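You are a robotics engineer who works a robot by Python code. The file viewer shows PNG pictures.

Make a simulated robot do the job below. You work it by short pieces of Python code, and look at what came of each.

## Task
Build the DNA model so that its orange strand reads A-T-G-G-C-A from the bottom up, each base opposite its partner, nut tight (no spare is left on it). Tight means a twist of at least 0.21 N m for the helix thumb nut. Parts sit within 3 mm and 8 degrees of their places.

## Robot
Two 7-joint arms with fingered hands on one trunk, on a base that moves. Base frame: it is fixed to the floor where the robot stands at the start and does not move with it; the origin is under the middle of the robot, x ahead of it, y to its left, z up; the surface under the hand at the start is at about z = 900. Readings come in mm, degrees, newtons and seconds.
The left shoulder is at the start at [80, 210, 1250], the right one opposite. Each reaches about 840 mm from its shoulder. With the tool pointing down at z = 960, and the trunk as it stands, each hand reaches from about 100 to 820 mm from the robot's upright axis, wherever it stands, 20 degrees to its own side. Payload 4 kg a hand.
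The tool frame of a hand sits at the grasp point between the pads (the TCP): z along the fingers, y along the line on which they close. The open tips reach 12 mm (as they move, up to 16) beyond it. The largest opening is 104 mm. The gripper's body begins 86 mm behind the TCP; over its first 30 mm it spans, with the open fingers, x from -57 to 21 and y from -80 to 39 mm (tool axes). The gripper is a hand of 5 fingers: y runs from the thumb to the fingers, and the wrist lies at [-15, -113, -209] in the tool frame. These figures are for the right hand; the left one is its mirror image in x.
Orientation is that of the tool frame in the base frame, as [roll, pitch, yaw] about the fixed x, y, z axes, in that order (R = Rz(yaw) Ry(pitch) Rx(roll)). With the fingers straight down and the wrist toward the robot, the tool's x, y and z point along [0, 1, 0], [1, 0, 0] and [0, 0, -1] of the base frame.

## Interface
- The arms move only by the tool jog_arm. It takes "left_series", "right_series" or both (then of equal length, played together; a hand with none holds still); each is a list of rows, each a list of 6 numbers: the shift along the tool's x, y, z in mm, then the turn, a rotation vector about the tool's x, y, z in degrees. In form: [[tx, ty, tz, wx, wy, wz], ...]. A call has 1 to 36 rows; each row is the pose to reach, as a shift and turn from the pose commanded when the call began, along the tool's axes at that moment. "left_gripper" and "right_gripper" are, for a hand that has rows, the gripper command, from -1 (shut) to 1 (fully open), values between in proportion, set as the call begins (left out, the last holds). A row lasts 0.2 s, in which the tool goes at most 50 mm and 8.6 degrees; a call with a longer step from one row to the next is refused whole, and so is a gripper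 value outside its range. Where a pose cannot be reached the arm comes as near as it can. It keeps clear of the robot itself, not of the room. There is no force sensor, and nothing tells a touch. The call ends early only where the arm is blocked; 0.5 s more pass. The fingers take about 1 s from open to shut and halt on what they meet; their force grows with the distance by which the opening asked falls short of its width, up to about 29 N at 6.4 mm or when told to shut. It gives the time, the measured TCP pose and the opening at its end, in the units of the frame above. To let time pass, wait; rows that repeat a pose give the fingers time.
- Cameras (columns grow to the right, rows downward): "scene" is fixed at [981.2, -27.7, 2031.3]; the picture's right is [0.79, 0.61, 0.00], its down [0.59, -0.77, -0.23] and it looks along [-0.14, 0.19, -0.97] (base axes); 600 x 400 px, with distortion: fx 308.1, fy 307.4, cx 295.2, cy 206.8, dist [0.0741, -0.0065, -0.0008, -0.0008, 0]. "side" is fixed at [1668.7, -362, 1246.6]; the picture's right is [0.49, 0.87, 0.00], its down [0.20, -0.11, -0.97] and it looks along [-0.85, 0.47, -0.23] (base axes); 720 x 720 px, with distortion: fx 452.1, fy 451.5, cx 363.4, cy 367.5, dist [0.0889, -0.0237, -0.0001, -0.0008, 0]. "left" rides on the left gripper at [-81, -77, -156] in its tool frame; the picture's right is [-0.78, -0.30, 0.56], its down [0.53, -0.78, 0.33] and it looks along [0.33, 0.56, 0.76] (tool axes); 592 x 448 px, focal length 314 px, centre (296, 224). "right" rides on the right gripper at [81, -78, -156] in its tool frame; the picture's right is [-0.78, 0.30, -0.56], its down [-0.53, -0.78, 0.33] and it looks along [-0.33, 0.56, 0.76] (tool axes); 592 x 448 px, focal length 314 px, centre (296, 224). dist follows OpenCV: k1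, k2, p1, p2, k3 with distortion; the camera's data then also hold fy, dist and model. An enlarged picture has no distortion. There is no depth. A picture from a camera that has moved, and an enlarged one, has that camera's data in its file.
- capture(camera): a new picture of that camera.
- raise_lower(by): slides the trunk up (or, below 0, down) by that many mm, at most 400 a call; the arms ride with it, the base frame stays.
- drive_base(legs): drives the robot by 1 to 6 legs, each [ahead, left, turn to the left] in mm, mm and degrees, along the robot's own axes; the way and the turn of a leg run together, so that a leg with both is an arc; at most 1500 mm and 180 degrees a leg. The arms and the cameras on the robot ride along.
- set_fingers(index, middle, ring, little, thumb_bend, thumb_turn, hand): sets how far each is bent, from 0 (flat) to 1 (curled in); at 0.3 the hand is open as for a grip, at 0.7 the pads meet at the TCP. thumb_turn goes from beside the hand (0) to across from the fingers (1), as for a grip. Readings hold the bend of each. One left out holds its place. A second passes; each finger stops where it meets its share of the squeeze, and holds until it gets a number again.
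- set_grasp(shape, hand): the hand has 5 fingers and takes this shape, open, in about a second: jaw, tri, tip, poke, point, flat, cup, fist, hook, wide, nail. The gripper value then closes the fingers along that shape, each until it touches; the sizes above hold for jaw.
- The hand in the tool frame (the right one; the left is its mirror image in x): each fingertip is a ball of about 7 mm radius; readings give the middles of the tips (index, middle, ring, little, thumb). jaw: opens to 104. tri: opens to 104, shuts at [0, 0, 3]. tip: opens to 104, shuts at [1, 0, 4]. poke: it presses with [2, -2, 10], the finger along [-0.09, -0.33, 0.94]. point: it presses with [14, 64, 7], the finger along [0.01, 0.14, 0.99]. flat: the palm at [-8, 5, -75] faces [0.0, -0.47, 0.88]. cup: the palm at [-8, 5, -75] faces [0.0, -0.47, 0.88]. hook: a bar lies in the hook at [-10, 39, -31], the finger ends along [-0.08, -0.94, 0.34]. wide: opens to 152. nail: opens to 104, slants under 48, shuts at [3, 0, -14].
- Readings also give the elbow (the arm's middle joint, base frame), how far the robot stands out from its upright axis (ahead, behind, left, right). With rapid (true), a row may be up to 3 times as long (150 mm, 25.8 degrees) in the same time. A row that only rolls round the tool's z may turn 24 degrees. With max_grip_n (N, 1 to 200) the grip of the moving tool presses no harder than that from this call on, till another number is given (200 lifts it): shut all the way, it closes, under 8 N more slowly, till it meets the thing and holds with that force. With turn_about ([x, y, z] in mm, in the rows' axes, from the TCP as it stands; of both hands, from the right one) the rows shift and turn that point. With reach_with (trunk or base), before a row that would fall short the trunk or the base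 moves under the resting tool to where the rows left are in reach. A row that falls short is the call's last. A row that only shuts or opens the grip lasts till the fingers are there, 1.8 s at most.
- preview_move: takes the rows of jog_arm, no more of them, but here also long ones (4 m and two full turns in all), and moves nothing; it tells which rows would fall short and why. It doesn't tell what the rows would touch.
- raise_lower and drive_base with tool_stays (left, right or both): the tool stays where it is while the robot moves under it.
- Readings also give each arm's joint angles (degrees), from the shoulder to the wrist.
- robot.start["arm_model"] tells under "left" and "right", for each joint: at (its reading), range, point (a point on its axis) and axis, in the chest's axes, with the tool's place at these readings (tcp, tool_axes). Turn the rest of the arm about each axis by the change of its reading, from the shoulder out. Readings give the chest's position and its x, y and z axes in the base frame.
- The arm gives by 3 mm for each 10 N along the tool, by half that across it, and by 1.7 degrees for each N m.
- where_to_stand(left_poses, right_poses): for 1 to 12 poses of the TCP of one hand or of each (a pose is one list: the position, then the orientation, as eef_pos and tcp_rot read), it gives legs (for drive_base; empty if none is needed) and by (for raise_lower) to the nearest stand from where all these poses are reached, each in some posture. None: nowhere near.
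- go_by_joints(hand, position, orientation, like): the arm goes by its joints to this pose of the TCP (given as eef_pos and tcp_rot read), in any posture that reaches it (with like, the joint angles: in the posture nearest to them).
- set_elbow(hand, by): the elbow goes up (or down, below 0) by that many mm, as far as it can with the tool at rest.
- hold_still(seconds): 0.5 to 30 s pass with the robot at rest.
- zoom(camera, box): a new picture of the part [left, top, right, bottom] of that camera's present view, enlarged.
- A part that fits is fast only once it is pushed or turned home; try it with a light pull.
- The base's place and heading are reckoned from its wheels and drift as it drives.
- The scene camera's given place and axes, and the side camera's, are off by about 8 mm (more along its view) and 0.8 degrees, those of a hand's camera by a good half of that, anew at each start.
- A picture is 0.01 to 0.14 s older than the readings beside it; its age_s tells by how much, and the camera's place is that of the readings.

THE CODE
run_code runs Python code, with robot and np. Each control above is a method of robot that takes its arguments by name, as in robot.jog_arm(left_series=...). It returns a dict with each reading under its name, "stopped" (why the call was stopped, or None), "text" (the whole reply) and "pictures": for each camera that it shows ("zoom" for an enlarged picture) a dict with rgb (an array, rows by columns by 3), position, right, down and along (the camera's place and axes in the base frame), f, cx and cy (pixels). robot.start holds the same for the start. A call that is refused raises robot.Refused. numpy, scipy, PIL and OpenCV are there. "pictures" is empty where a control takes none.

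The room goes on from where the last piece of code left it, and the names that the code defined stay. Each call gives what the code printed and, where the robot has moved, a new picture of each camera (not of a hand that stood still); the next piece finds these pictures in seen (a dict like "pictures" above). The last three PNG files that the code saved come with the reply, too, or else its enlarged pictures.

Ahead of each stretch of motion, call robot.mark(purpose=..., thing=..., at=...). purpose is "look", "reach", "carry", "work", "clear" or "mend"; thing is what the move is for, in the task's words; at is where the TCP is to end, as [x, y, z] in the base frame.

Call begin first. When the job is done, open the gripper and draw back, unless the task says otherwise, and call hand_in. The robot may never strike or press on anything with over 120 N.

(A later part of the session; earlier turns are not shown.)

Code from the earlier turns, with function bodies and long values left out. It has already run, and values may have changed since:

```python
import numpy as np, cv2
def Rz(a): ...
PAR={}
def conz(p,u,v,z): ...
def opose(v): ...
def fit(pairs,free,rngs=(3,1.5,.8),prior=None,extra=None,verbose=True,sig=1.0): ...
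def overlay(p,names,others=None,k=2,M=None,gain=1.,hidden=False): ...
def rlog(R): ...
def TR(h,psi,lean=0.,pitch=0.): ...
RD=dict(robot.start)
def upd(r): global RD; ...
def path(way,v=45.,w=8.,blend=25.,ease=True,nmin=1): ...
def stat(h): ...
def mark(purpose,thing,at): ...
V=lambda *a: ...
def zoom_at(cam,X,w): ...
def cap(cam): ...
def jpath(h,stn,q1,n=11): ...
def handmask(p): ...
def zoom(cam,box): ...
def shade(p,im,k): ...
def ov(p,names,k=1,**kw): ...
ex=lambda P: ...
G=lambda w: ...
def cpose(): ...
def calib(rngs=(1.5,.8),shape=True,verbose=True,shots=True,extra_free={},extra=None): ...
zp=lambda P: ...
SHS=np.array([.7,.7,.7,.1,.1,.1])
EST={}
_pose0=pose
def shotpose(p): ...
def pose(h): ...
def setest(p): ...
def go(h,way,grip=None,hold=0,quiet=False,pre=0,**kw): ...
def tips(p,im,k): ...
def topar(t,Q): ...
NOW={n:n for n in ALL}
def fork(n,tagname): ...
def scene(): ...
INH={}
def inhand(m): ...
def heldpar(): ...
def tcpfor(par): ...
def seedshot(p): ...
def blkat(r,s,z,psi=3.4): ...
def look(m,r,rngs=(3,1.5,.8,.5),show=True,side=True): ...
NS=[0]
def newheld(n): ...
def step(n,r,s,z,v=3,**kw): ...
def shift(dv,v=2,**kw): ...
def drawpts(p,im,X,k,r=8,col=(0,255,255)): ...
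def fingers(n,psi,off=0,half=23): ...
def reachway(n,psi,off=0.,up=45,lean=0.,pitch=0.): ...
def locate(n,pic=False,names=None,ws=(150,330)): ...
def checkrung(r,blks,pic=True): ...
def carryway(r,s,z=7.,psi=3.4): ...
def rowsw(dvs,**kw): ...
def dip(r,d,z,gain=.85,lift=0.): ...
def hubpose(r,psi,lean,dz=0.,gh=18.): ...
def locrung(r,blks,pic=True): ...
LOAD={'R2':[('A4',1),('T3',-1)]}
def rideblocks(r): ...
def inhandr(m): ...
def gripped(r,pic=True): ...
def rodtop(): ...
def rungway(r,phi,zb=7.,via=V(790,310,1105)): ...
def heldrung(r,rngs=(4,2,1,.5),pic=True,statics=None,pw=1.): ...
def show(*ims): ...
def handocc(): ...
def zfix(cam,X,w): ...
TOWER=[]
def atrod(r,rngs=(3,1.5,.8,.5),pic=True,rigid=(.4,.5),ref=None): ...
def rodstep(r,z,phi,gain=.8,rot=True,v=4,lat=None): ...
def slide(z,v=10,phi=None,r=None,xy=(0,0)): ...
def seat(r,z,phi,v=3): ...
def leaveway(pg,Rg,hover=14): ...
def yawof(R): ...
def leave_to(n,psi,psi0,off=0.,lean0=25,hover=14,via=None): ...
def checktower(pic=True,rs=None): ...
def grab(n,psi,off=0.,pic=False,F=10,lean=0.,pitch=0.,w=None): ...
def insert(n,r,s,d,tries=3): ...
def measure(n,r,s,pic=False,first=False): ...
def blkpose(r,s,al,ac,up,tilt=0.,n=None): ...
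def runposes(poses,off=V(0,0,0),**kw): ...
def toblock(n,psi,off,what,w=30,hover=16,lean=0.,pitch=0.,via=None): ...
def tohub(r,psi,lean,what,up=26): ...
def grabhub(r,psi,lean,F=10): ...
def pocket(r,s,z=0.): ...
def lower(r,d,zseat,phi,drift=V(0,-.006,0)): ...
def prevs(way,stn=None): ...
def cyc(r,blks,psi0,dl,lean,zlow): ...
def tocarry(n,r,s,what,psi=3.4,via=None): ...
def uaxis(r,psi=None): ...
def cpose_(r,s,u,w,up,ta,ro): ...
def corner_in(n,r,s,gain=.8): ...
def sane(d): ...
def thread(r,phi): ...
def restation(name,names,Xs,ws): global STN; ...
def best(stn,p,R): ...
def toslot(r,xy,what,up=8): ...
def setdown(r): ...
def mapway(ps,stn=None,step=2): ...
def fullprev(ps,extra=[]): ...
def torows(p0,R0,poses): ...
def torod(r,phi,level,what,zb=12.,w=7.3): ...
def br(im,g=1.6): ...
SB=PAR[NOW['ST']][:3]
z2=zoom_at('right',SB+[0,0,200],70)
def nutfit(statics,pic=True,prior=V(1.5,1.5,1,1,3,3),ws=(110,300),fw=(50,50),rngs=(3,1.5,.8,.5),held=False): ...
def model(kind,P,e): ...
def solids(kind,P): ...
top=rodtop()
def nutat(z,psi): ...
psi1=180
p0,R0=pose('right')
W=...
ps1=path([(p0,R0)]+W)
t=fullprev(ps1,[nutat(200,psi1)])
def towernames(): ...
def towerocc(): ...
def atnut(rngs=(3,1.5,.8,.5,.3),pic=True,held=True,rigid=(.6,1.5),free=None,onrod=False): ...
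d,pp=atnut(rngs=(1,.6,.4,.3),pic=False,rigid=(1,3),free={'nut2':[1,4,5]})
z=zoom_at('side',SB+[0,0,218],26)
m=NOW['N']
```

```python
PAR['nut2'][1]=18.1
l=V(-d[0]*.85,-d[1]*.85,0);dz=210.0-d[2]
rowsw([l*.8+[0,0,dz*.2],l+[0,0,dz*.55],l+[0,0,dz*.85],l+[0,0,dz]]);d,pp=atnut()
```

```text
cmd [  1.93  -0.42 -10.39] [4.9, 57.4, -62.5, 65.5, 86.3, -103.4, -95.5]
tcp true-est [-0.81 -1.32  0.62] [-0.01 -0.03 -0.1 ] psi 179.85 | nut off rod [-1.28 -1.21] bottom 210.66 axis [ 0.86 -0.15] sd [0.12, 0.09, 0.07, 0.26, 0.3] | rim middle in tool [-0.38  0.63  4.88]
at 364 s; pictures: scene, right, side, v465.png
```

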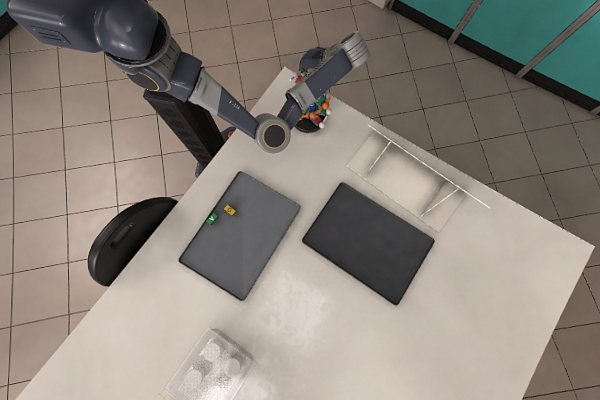

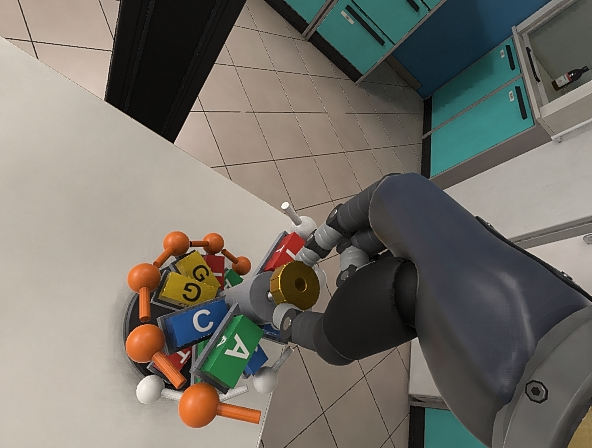

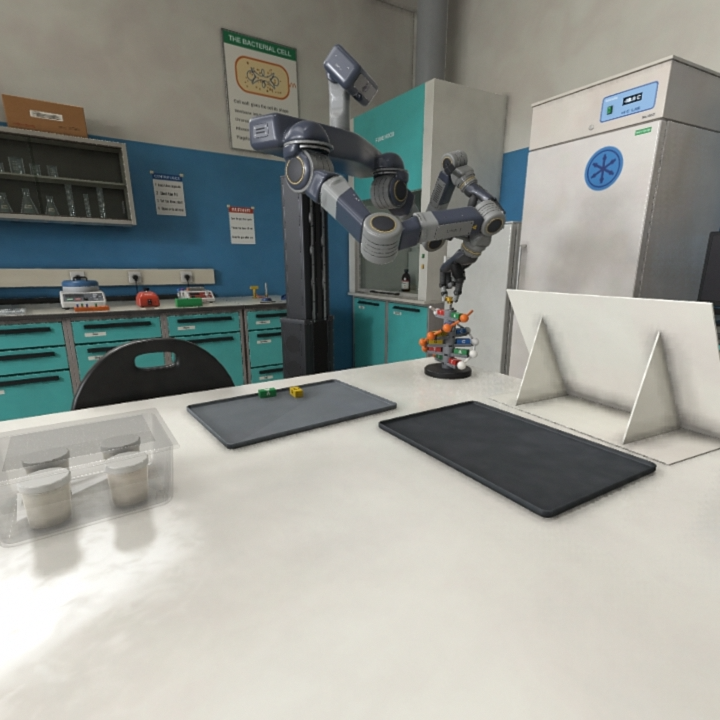

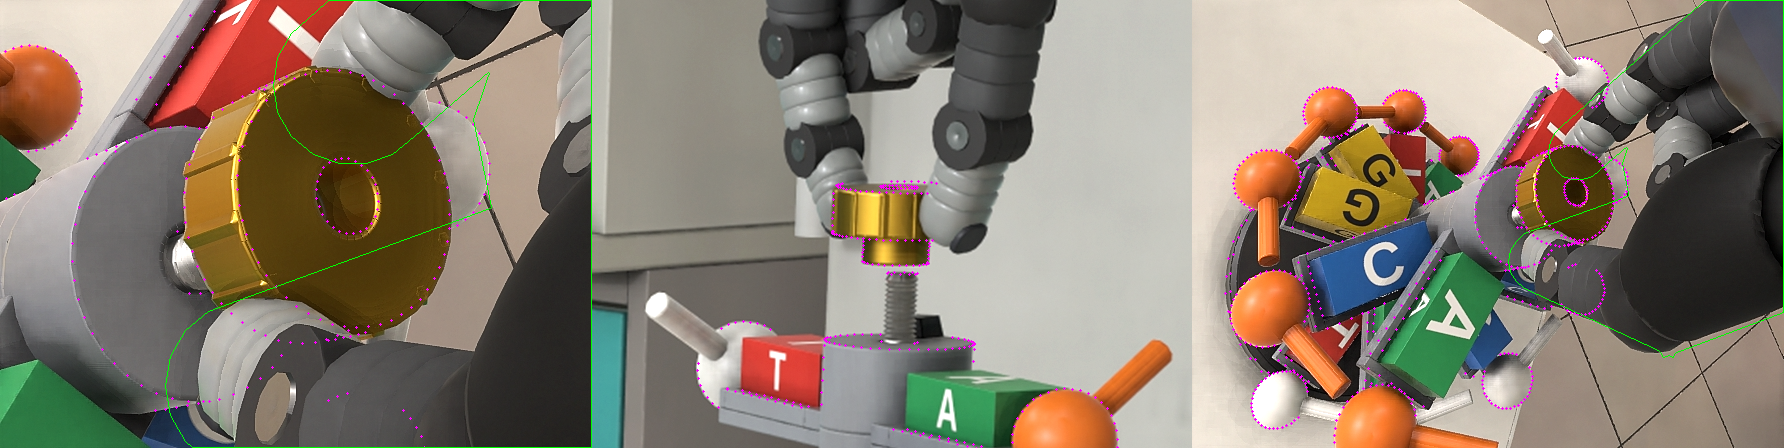

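```python
for i in range(2):
    e=np.hypot(*d[:2])
    if e<.6: break
    g=1-min(.4,.45/e);rowsw([V(-d[0]*g,-d[1]*g,min(0,max(-1.2,209.3-d[2])))]);d,pp=atnut(pic=False)
z=zoom_at('side',SB+[0,0,210],26);m=NOW['N'];show(overlay(z,[m,NOW['ST'],NOW['R1']],others=towerocc()+[m],k=1))
```

```text
cmd [ 0.95  0.9  -1.2 ] [4.7, 57.4, -62.5, 64.9, 86.2, -103.3, -96.0]
tcp true-est [ 0.33  0.11 -0.56] [-0.    0.02  0.01] psi 179.86 | nut off rod [-0.01 -0.17] bottom 208.95 axis [ 1.08 -0.32] sd [0.13, 0.1, 0.08, 0.26, 0.33] | rim middle in tool [-0.38  0.6   4.83]
at 365 s; pictures: scene, side, v467.png
```

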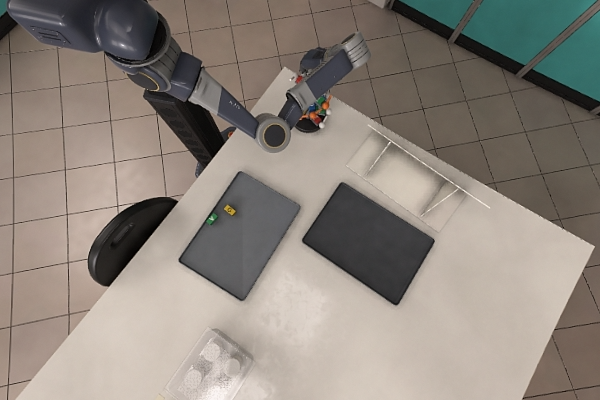

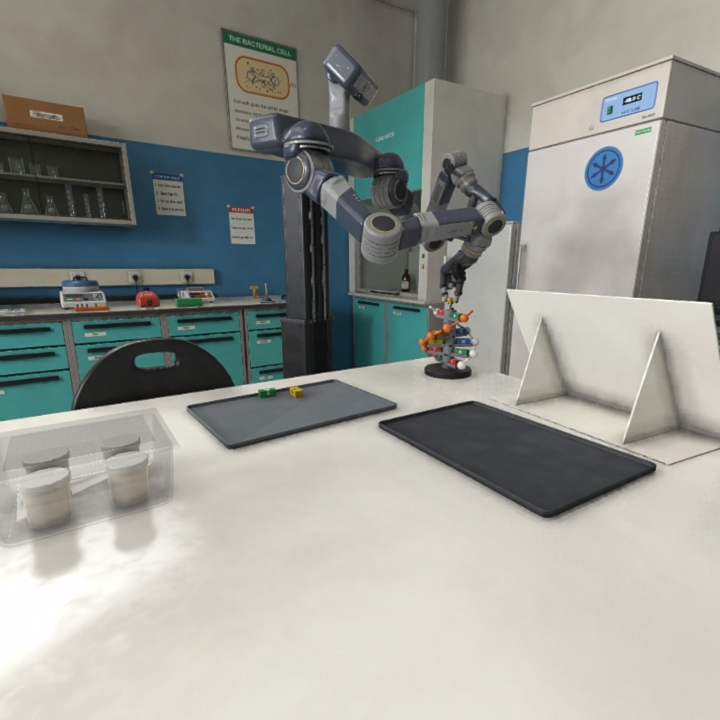

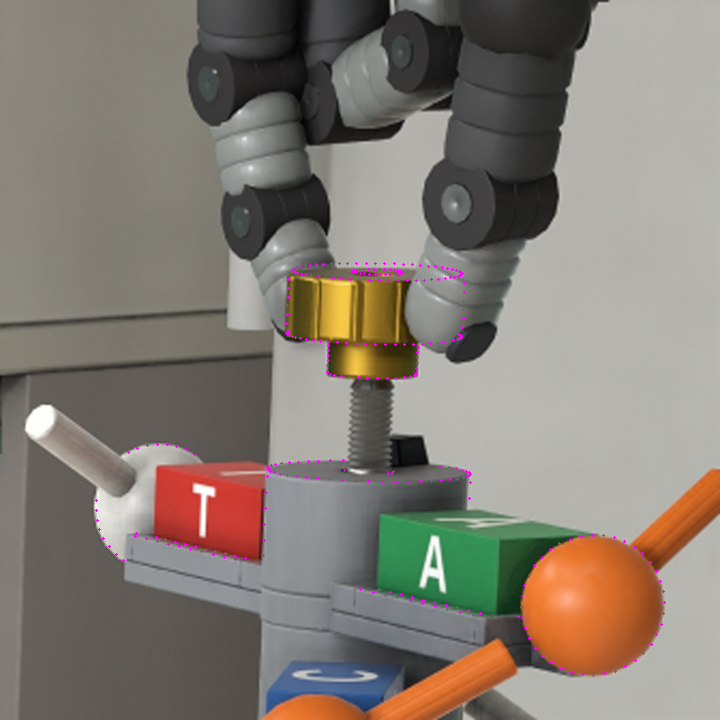

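```python
z0=d[2];rowsw([V(0.1,.15,-z) for z in (1,2.3,3.7,5)]);d,pp=atnut(rigid=(1.5,3));print('went down',z0-d[2],RD['right_fingertips'][0],RD['right_fingertips'][4])
```

```text
cmd [ 0.1   0.15 -5.  ] [4.7, 57.1, -62.6, 64.3, 85.9, -103.0, -96.7]
tcp true-est [-0.    0.03  0.5 ] [-0.01  0.06  0.02] psi 179.87 | nut off rod [-0.26  0.56] bottom 204.41 axis [ 1.01 -1.86] sd [0.13, 0.1, 0.07, 0.26, 0.33] | rim middle in tool [-0.63  0.95  4.88]
went down 4.541307629914627 [0.9, 18.7, 4.0] [1.1, -21.0, 3.4]
at 366 s; pictures: scene, right, side, v469.png
```

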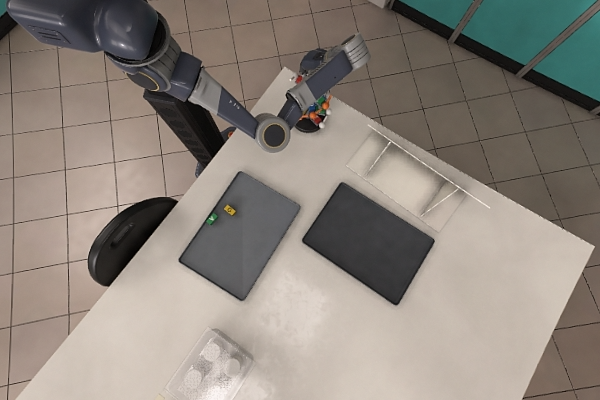

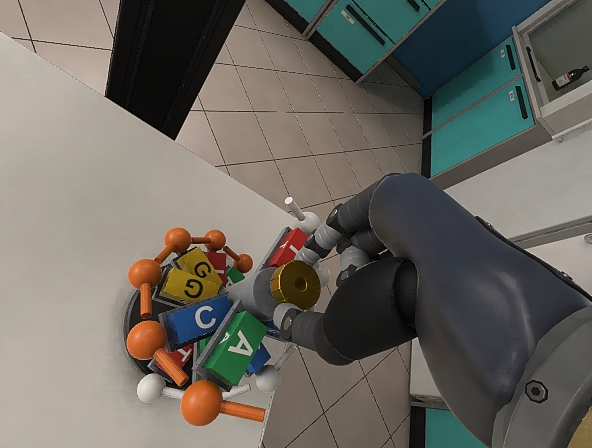

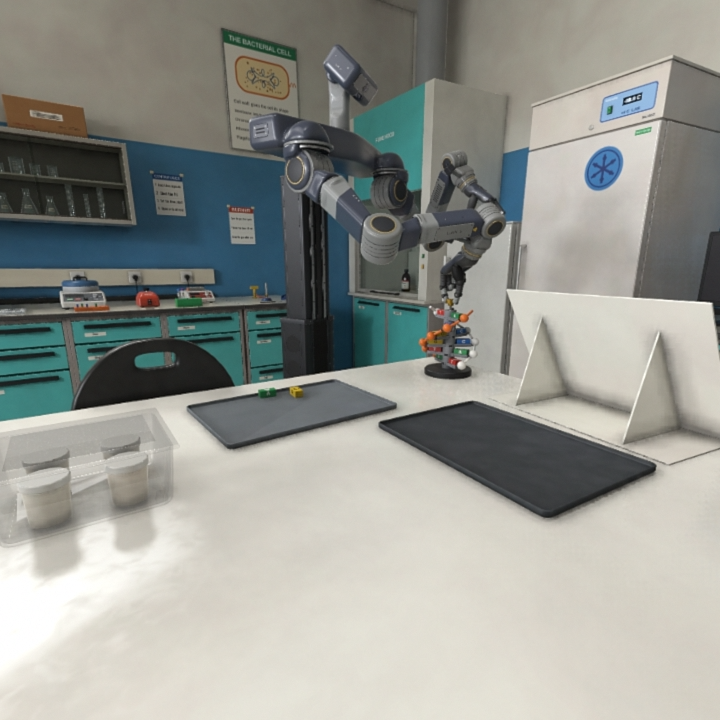

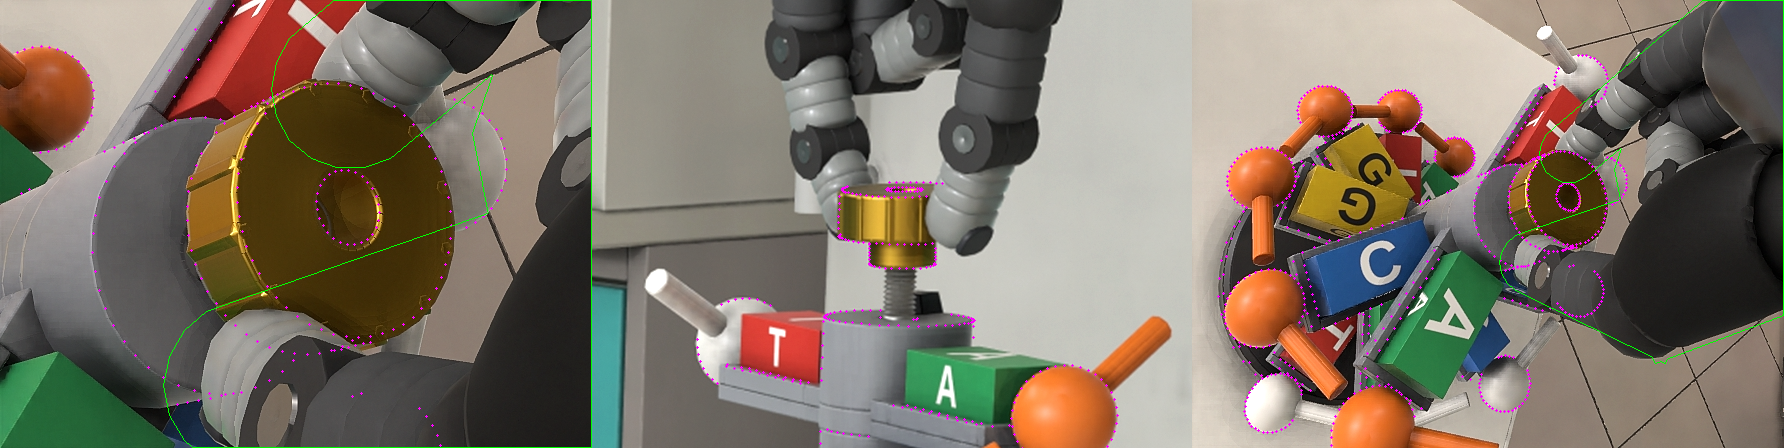

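```python
z0=d[2];rowsw([V(0.05,-.05,-z) for z in (1.2,2.5,3.5)]);d,pp=atnut(rigid=(1.5,3));print('went down',z0-d[2],RD['right_fingertips'][0],RD['right_fingertips'][4])
```

```text
cmd [ 0.05 -0.05 -3.5 ] [4.6, 56.8, -62.7, 64.0, 85.6, -102.7, -97.1]
tcp true-est [0.08 0.2  0.05] [-0.01  0.01 -0.05] psi 179.83 | nut off rod [-0.32  0.65] bottom 200.95 axis [ 0.89 -0.97] sd [0.12, 0.1, 0.07, 0.26, 0.33] | rim middle in tool [-0.75  1.17  4.89]
went down 3.4595855200868755 [0.9, 18.7, 4.0] [-0.1, -20.8, 3.7]
at 367 s; pictures: scene, right, side, v471.png
```

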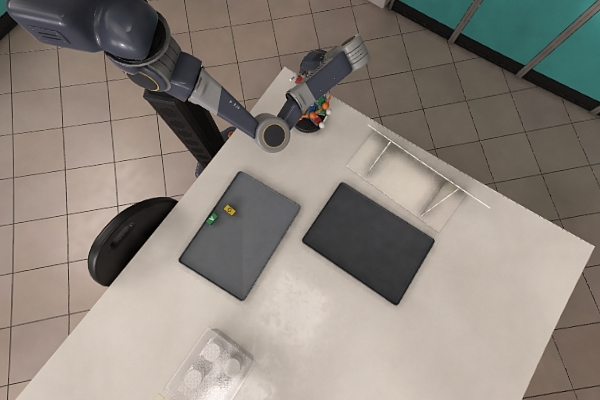

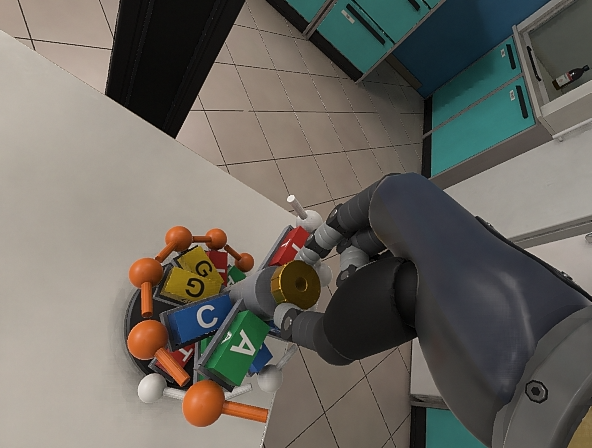

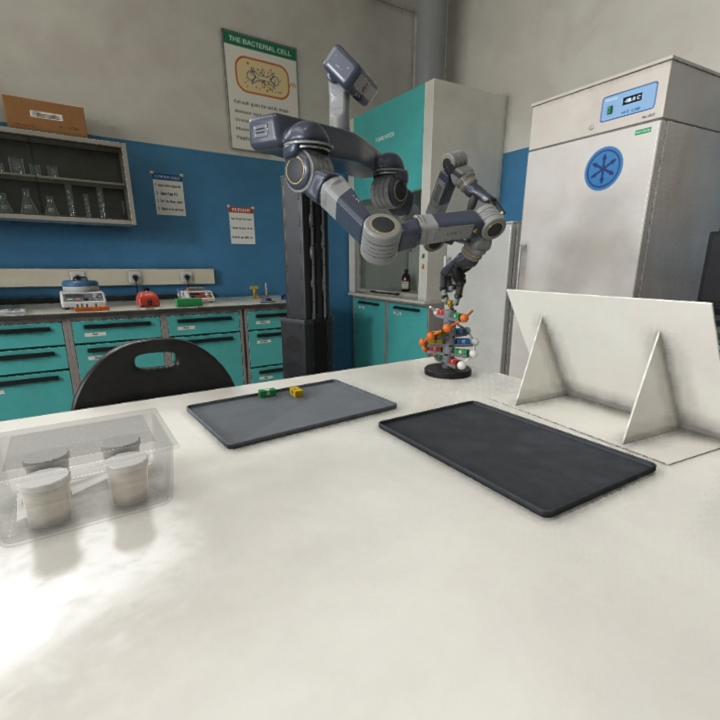

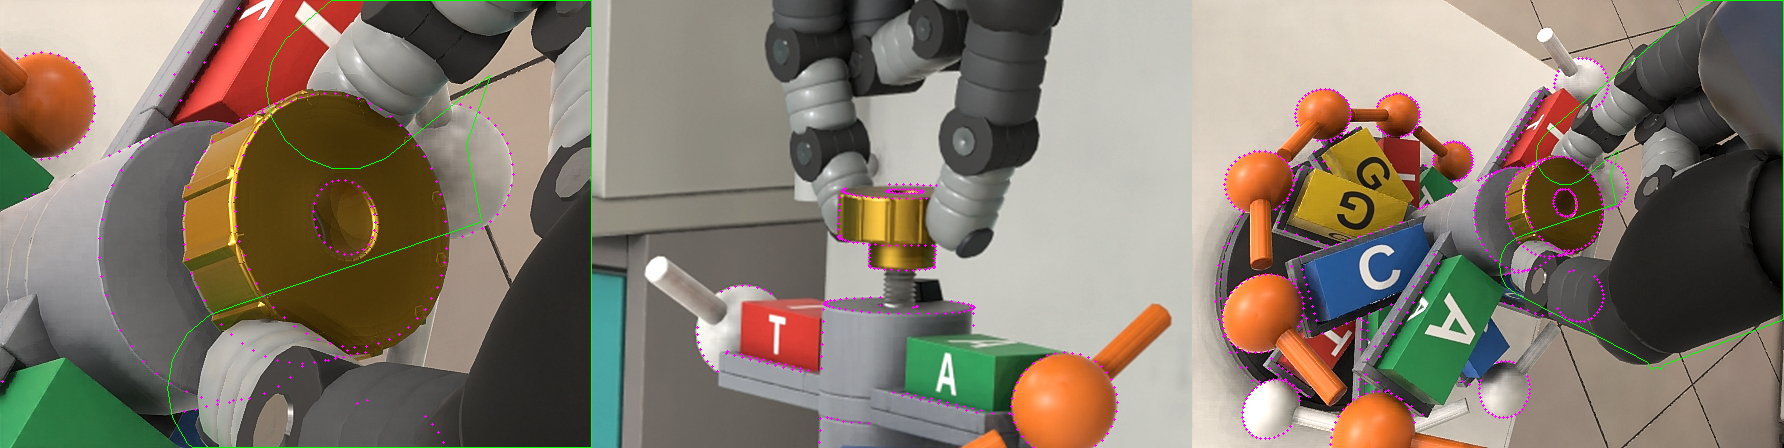

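```python
for i in range(2):
    z0=d[2];st_=4.0 if i==0 else min(3.5,z0-191.0);rowsw([V(0.05,-.05,-z*st_) for z in (.35,.7,1)]);d,pp=atnut(rigid=(1.5,3));print('went down',z0-d[2],RD['right_fingertips'][0],RD['right_fingertips'][4])
    if z0-d[2]<st_-.7: break
```

```text
cmd [ 0.05 -0.05 -4.  ] [4.5, 56.5, -62.8, 63.5, 85.3, -102.3, -97.6]
tcp true-est [-0.25  0.37 -0.61] [-0.01  0.01  0.03] psi 179.85 | nut off rod [-0.83  0.7 ] bottom 196.17 axis [0.95 0.12] sd [0.12, 0.1, 0.06, 0.26, 0.32] | rim middle in tool [-0.69  1.46  5.05]
went down 4.77146762980874 [1.3, 20.0, 4.2] [0.8, -20.2, 3.0]
cmd [ 0.05 -0.05 -3.5 ] [4.3, 56.5, -62.8, 63.0, 85.3, -102.2, -97.9]
tcp true-est [-0.02  0.31  2.92] [0.01 0.03 0.02] psi 179.87 | nut off rod [-0.8   0.76] bottom 196.04 axis [0.79 0.17] sd [0.13, 0.1, 0.06, 0.26, 0.3] | rim middle in tool [-0.5   1.5   4.59]
went down 0.1304700532550669 [1.3, 20.0, 4.2] [0.8, -20.2, 3.0]
at 369 s; pictures: scene, right, side, v473.png, v475.png
```

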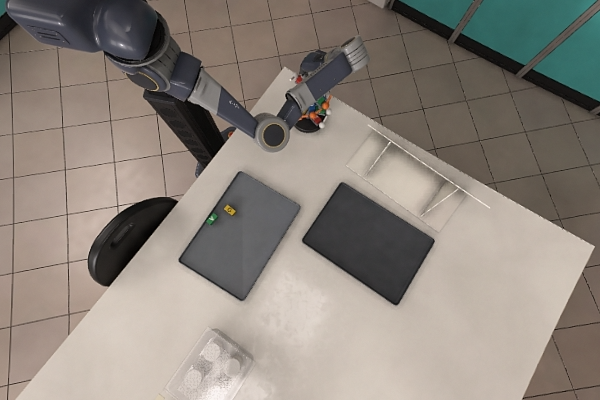

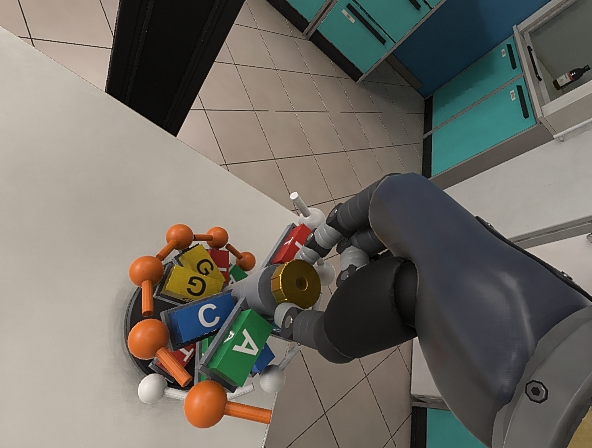

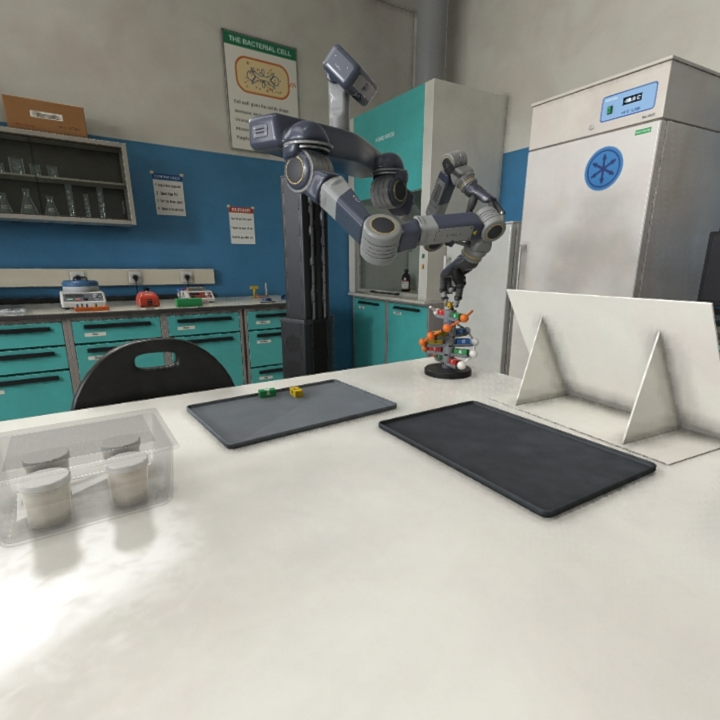

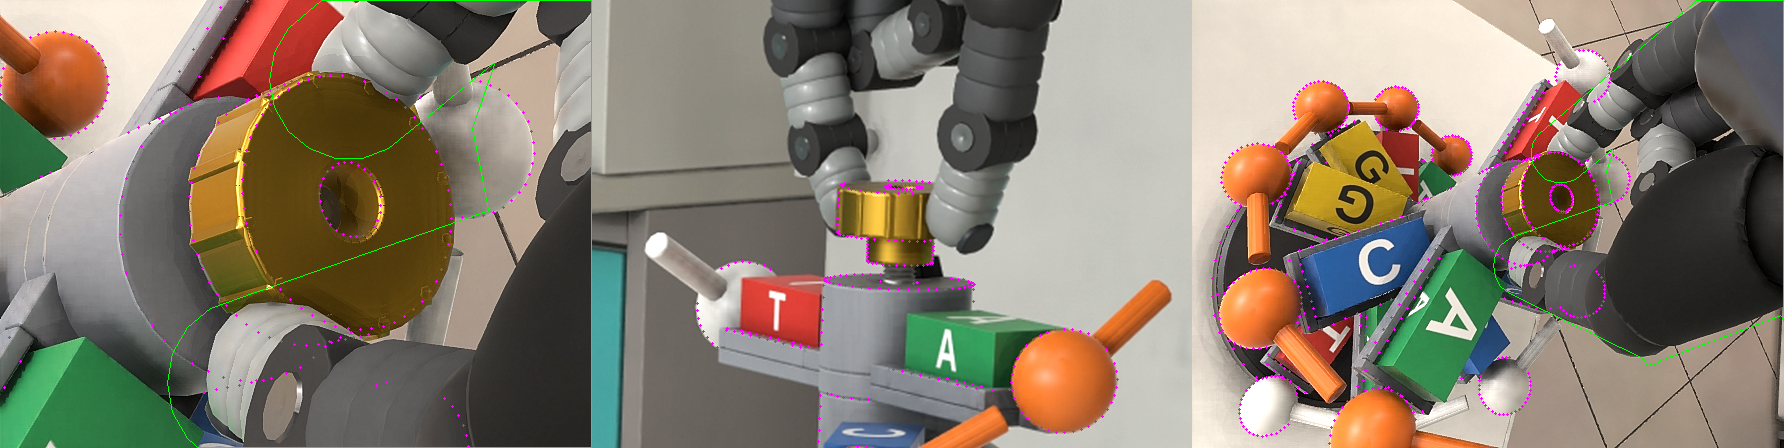

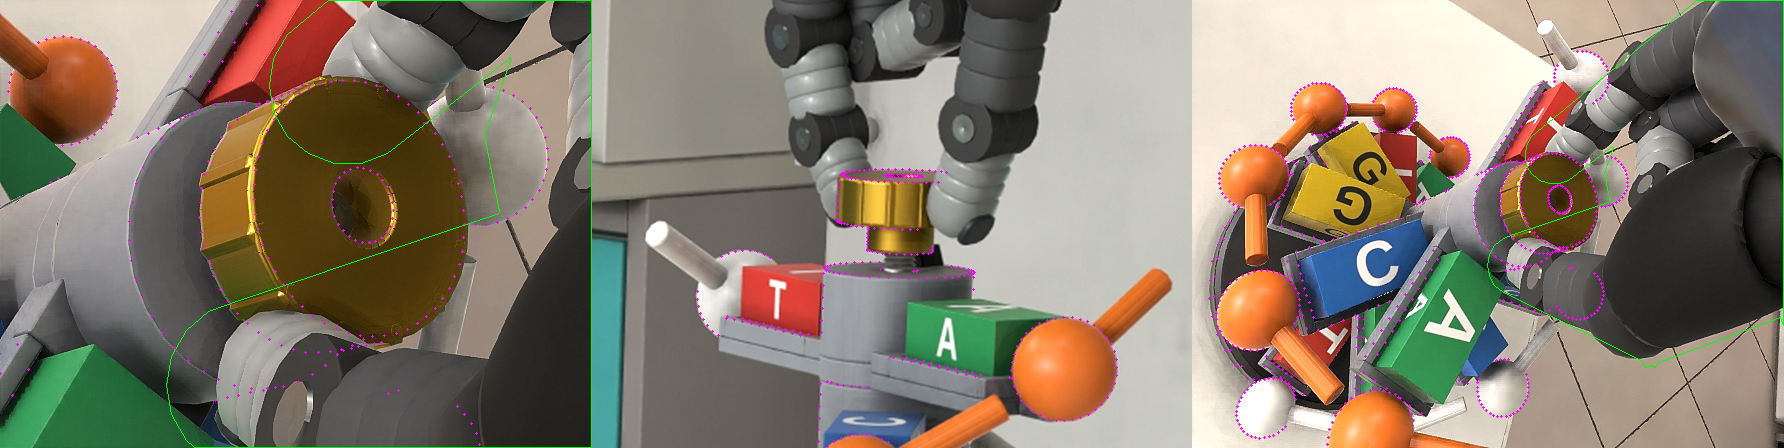

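```python
SB=PAR[NOW['ST']][:3]
for uv in ((922-720,137),(867-720,194),(862-720,50),(778-720,137)):
    print([ (lambda X:(round(np.hypot(*(X-SB)[:2]),1),round(np.degrees(np.arctan2((X-SB)[1],(X-SB)[0])))))(conz(z2,*uv,SB[2]+h)) for h in (191.4,196.4)])
z=zoom_at('side',SB+[0,0,200],22);show(br(z['rgb'],1.3))
p0,R0=pose('right')
for end in (20,0,-20):
    ps1=[(p0,Rz(-a)@R0) for a in np.linspace(0,180-end,13)[1:]];back=ps1[-2::-1]+[(p0,R0)];print(end,fullprev(ps1+back+ps1[:12]))
```

```text
[(np.float64(10.2), 92), (np.float64(9.4), 109)]
[(np.float64(9.5), 131), (np.float64(10.6), 145)]
[(np.float64(17.9), 98), (np.float64(17.0), 107)]
[(np.float64(17.2), 131), (np.float64(17.8), 139)]
20 every row is in reach
0 every row is in reach
-20 every row is in reach
at 369 s; pictures: scene, side, v476.png
```

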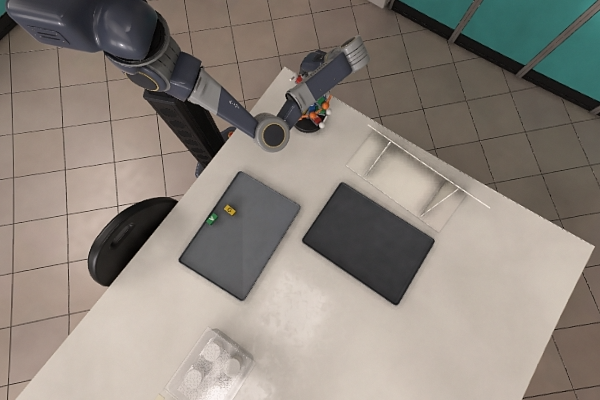

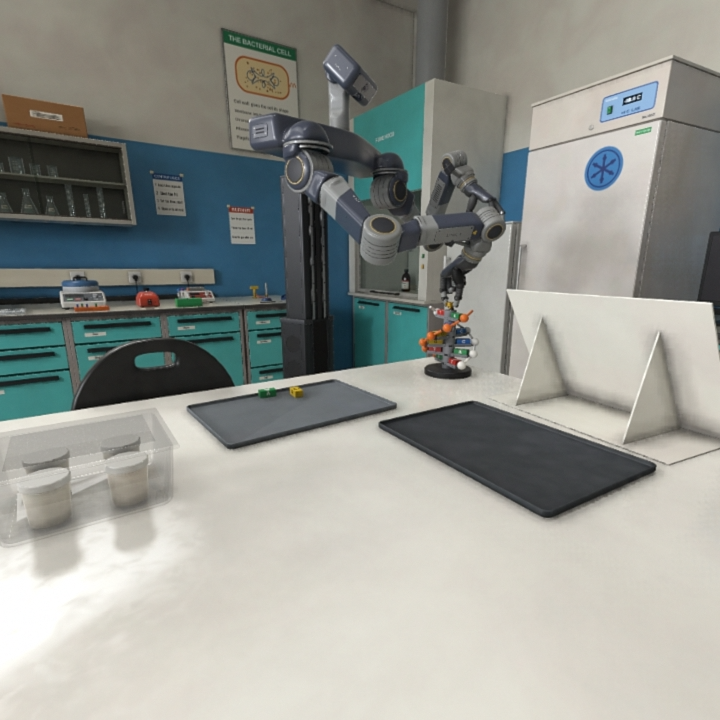

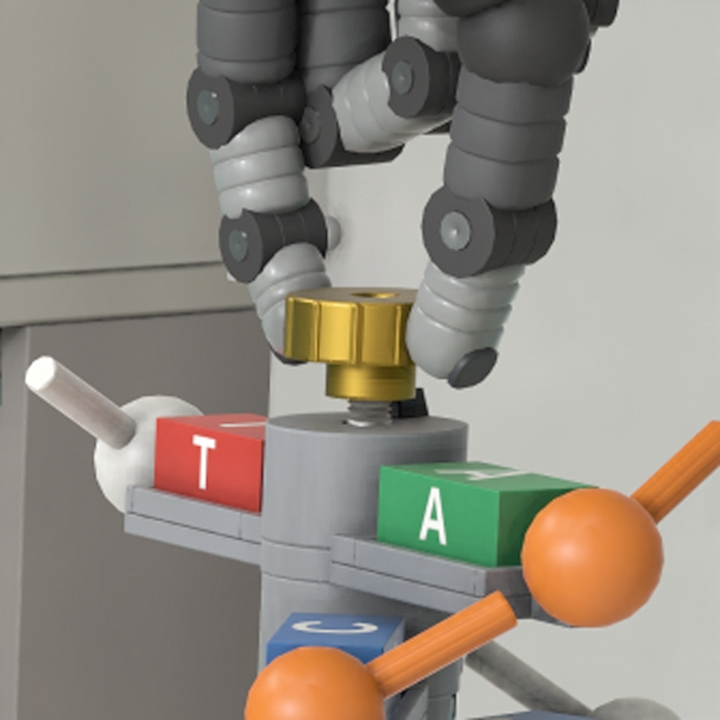

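```python
TW0={q:PAR[NOW[q]].copy() for q in TOWER+['ST']}
def towerfit(pic=False,update=True):
    cap('side');cap('scene');SB=PAR[NOW['ST']][:3]
    fx=[zfix('side',SB+[0,0,55],80),zfix('side',SB+[0,0,150],80),zfix('scene',SB+[0,0,100],70)]
    NS[0]+=1;ST=fork('ST','w%d'%NS[0]);ms=[fork(q,'w%d'%NS[0]) for q in TOWER];oc=towerocc()+[NOW['N']];b={m:PAR[m].copy() for m in ms+[ST]}
    def ex(P): return np.concatenate([(P[m][:2]-P[ST][:2])/.25 for m in ms]+[[((P[m][3]-b[m][3])-(P[n][3]-b[n][3]))/1.5 for m,n in zip(ms,ms[1:])]])
    M,SD=fit([(p,[ST]+ms,oc) for p in fx],{ST:[0,1],**{m:[0,1,2,3] for m in ms}},rngs=(3,1.5,.8,.5),prior={m:(b[m],V(5,5,.3,5,1,1)) for m in ms},extra=ex,verbose=False)
    for q in TOWER: rideblocks(q)
    print('stand',(PAR[ST]-TW0['ST'])[:2],'top',(PAR[ms[-1]]-TW0[TOWER[-1]])[:2],'yaw',np.array([PAR[m][3]-TW0[q][3] for m,q in zip(ms,TOWER)]),'z',np.array([PAR[m][2]-PAR[ST][2] for m in ms]))
    if pic: show(*[overlay(p,[ST]+ms,others=oc,k=1,gain=1.2) for p in fx])
towerfit();TW0={q:PAR[NOW[q]].copy() for q in TOWER+['ST']}
CT=V(-.2,1.1,0)
def stroke(dpsi,shift=V(0,0,0),first=V(0,0,0),rate=8.3,grip=None,pre=0,ease=True,corr=None,**kw):
    """turn the hand about the upright through the nut; shift is spread over the stroke, first is done at its start"""
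    p0,R0=pose('right');c=p0+R0@CT;n=int(np.ceil(abs(dpsi)/rate+(1 if ease else 0)))
    w=np.ones(n)
    if ease and n>2: w[0]=w[-1]=.5
    s=np.cumsum(w)/w.sum();ps=[(p0,R0)]*pre
    for i,u in enumerate(s):
        R=Rz(dpsi*u)@R0;ps.append((c-R@CT+shift*u+first*min(1,(i+1)/2)+(0 if corr is None else corr(yawof(R0)%360 if yawof(R0)<-90 else yawof(R0),dpsi*u)),R))
    a=dict(right_series=torows(p0,R0,ps),**kw)
    if grip is not None: a['right_gripper']=float(grip)
    r=upd(robot.jog_arm(**a));EST.update(p=ps[-1][0],R=ps[-1][1],t=RD['t'])
    p,R=_pose0('right');print('t',RD['t'],'stopped',r['stopped'],'q',np.round(RD['right_joint angles']),'w',RD['right_width'],'reading-est',p-EST['p'],np.degrees(rlog(R@EST['R'].T)),[l for l in r['text'].split('\n') if 'short' in l])
mark('work','helix thumb nut',pose('right')[0])
stroke(-70,shift=V(0,0,-.25),first=V(0,0,1.2));towerfit();d,pp=atnut(rigid=(1.5,3))
```

```text
stand [-0.08  0.13] top [-0.13 -0.06] yaw [-0.05 -0.04 -0.5   0.11  0.09  0.05] z [ 31.36  57.55  84.61 111.58 138.6  165.28]
t 371.0 stopped None q [ 26.  34. -65.  97.  54. -78. -34.] w 23.5 reading-est [ 0.78  3.04 -0.25] [ 0.52 -0.21  0.11] []
stand [-0.17  0.17] top [-0.05  0.13] yaw [ 0.07 -0.01  0.18  0.01  0.01 -0.01] z [ 31.23  57.57  84.69 111.55 138.57 165.33]
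tcp true-est [-0.36  0.87 -1.6 ] [ 0.19 -0.18 -0.04] psi 109.83 | nut off rod [-0.29  0.9 ] bottom 195.89 axis [-0.38 -0.94] sd [0.1, 0.12, 0.06, 0.32, 0.28] | rim middle in tool [-0.03  0.74  4.1 ]
at 371 s; pictures: scene, right, side, v504.png
```

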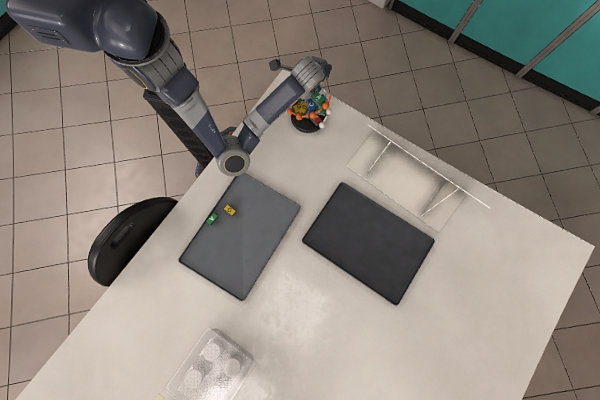

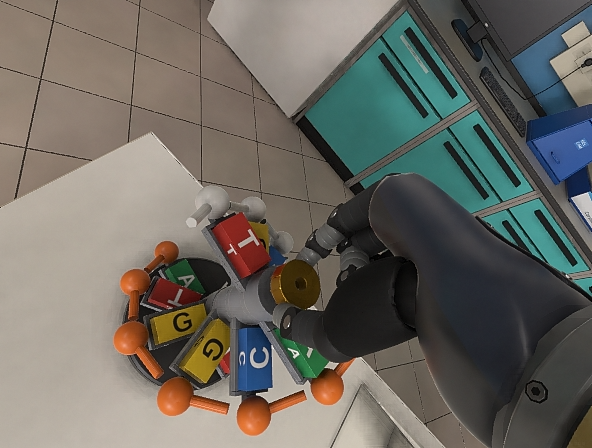

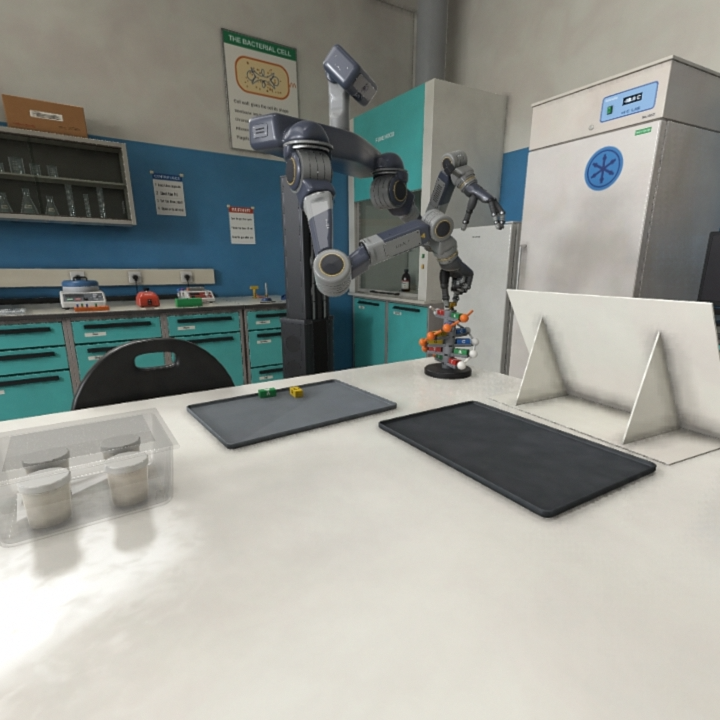

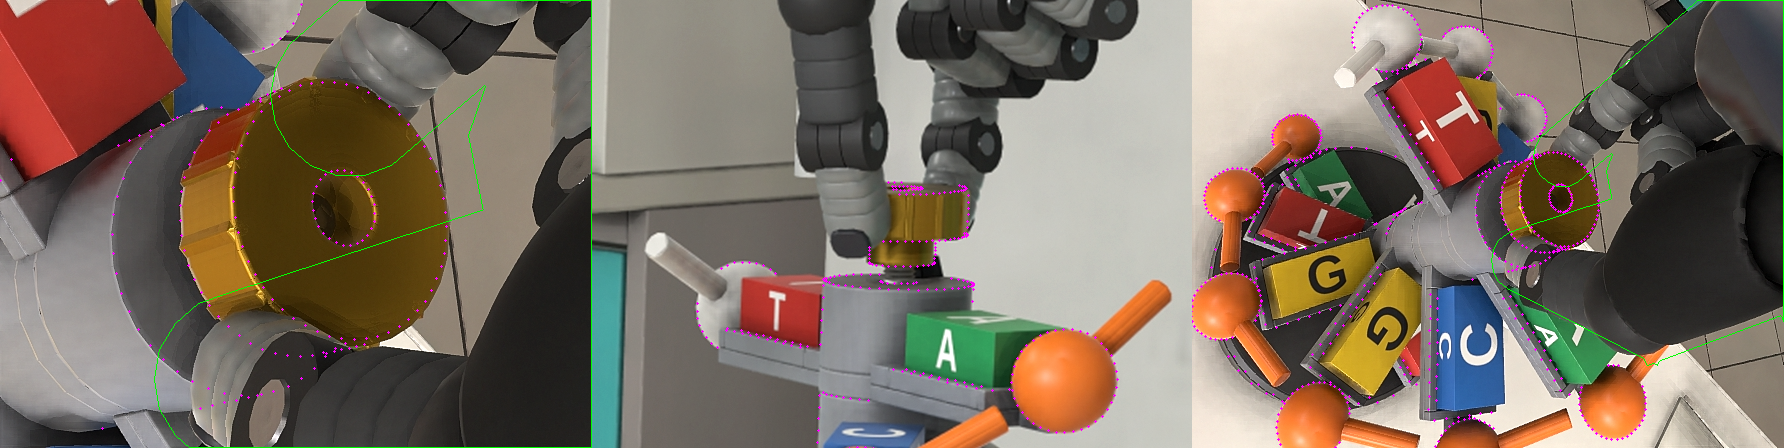

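```python
print(RD['right_fingertips'][0],RD['right_fingertips'][4])
stroke(-100,shift=V(0,0,.3),first=V(0,0,1.5));towerfit();d,pp=atnut(rigid=(1.5,3));print(RD['right_fingertips'][0],RD['right_fingertips'][4])
```

```text
[0.1, 18.6, 4.0] [2.0, -19.7, 3.3]
t 374.2 stopped None q [  -8.   28.  -57.  100.  -15. -109.   75.] w 25.0 reading-est [ 1.73 -1.05 -0.35] [ 0.11 -0.28  0.15] []
stand [-0.2   0.15] top [-0.07  0.19] yaw [ 0.07 -0.05  0.25  0.    0.   -0.11] z [ 31.32  57.54  84.7  111.5  138.63 165.35]
tcp true-est [ 0.19  0.48 -1.85] [-0.12 -0.36  0.11] psi 9.95 | nut off rod [-0.33  0.71] bottom 195.61 axis [-0.6   0.08] sd [0.12, 0.1, 0.05, 0.26, 0.29] | rim middle in tool [-0.95  0.56  4.34]
[0.1, 18.6, 4.0] [0.0, -20.5, 2.9]
at 374 s; pictures: scene, right, side, v519.png
```

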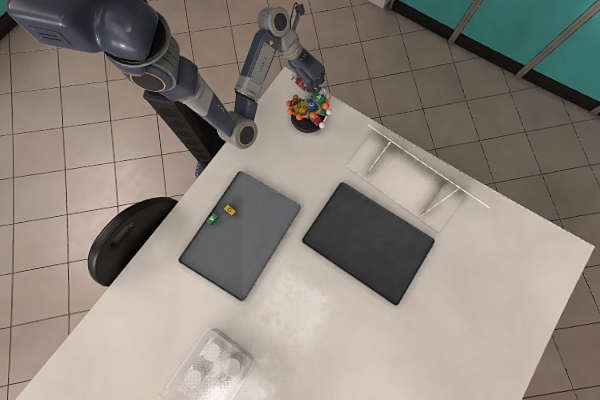

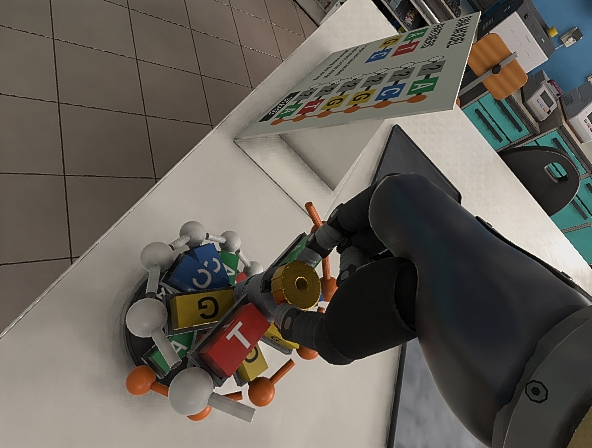

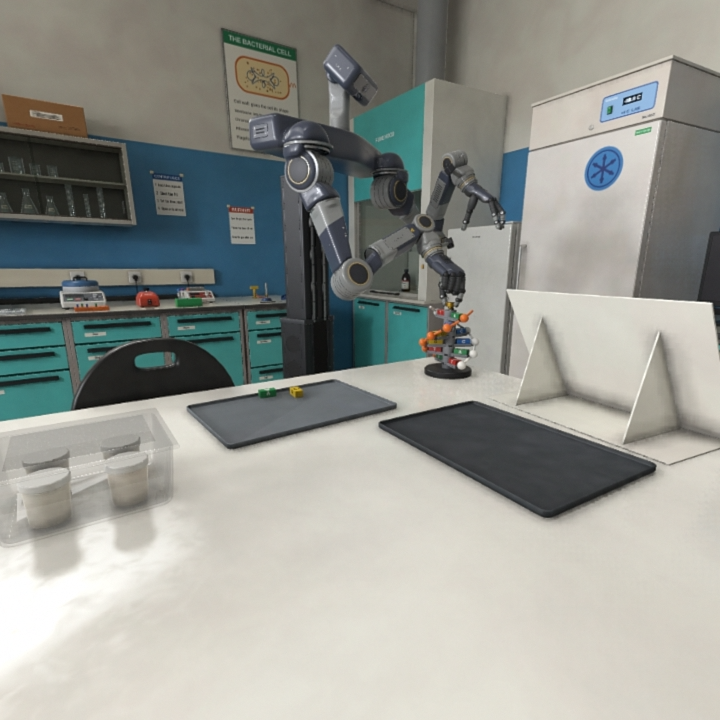

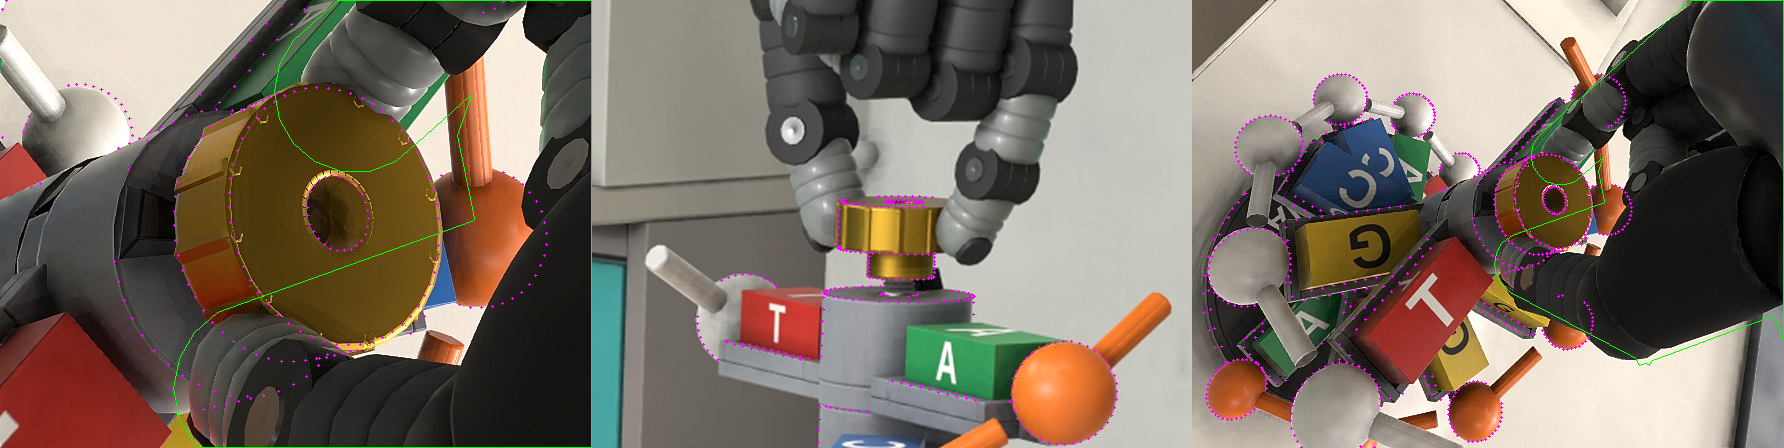

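```python
NB=V(-.4,.75,0)   # where the threaded nut reads, from the rod's model axis
def rewind(dpsi,shift=V(0,0,0)):
    stroke(dpsi,shift=shift,rate=16,grip=G(52),pre=1,rapid=True)
    d,pp=atnut(held=False,onrod=True,pic=False);p,R=pose('right');SB=PAR[NOW['ST']][:3]
    err=SB+NB+[0,0,d[2]+16.8]-R@V(-.2,.8,0)-p;print('to correct',err);return d,err
p0,R0=pose('right');print(fullprev([(p0,Rz(a)@R0) for a in np.linspace(0,180,13)[1:]]+[(p0,Rz(a)@R0) for a in np.linspace(180,0,23)[1:]]))
d,err=rewind(180,V(0,0,.9))
```

```text
every row is in reach
t 378.5 stopped None q [   1.   60.  -64.   58.   88. -106. -107.] w 51.7 reading-est [ 1.01 -0.82  0.3 ] [-0.18  0.24  0.14] []
tcp true-est [ 1.71 -0.79  0.13] [-0.33  0.22  0.06] psi -170.00 | nut off rod [-0.4   0.57] bottom 195.66 axis [1.06 0.1 ] sd [0.1, 0.09, 0.06, 0.22, 0.24] | rim middle in tool [-0.31  2.8   5.36]
to correct [-2.29 -0.09  0.38]
at 379 s; pictures: scene, right, side, 1396_zoom.png, 1397_zoom.png, 1398_zoom.png
```

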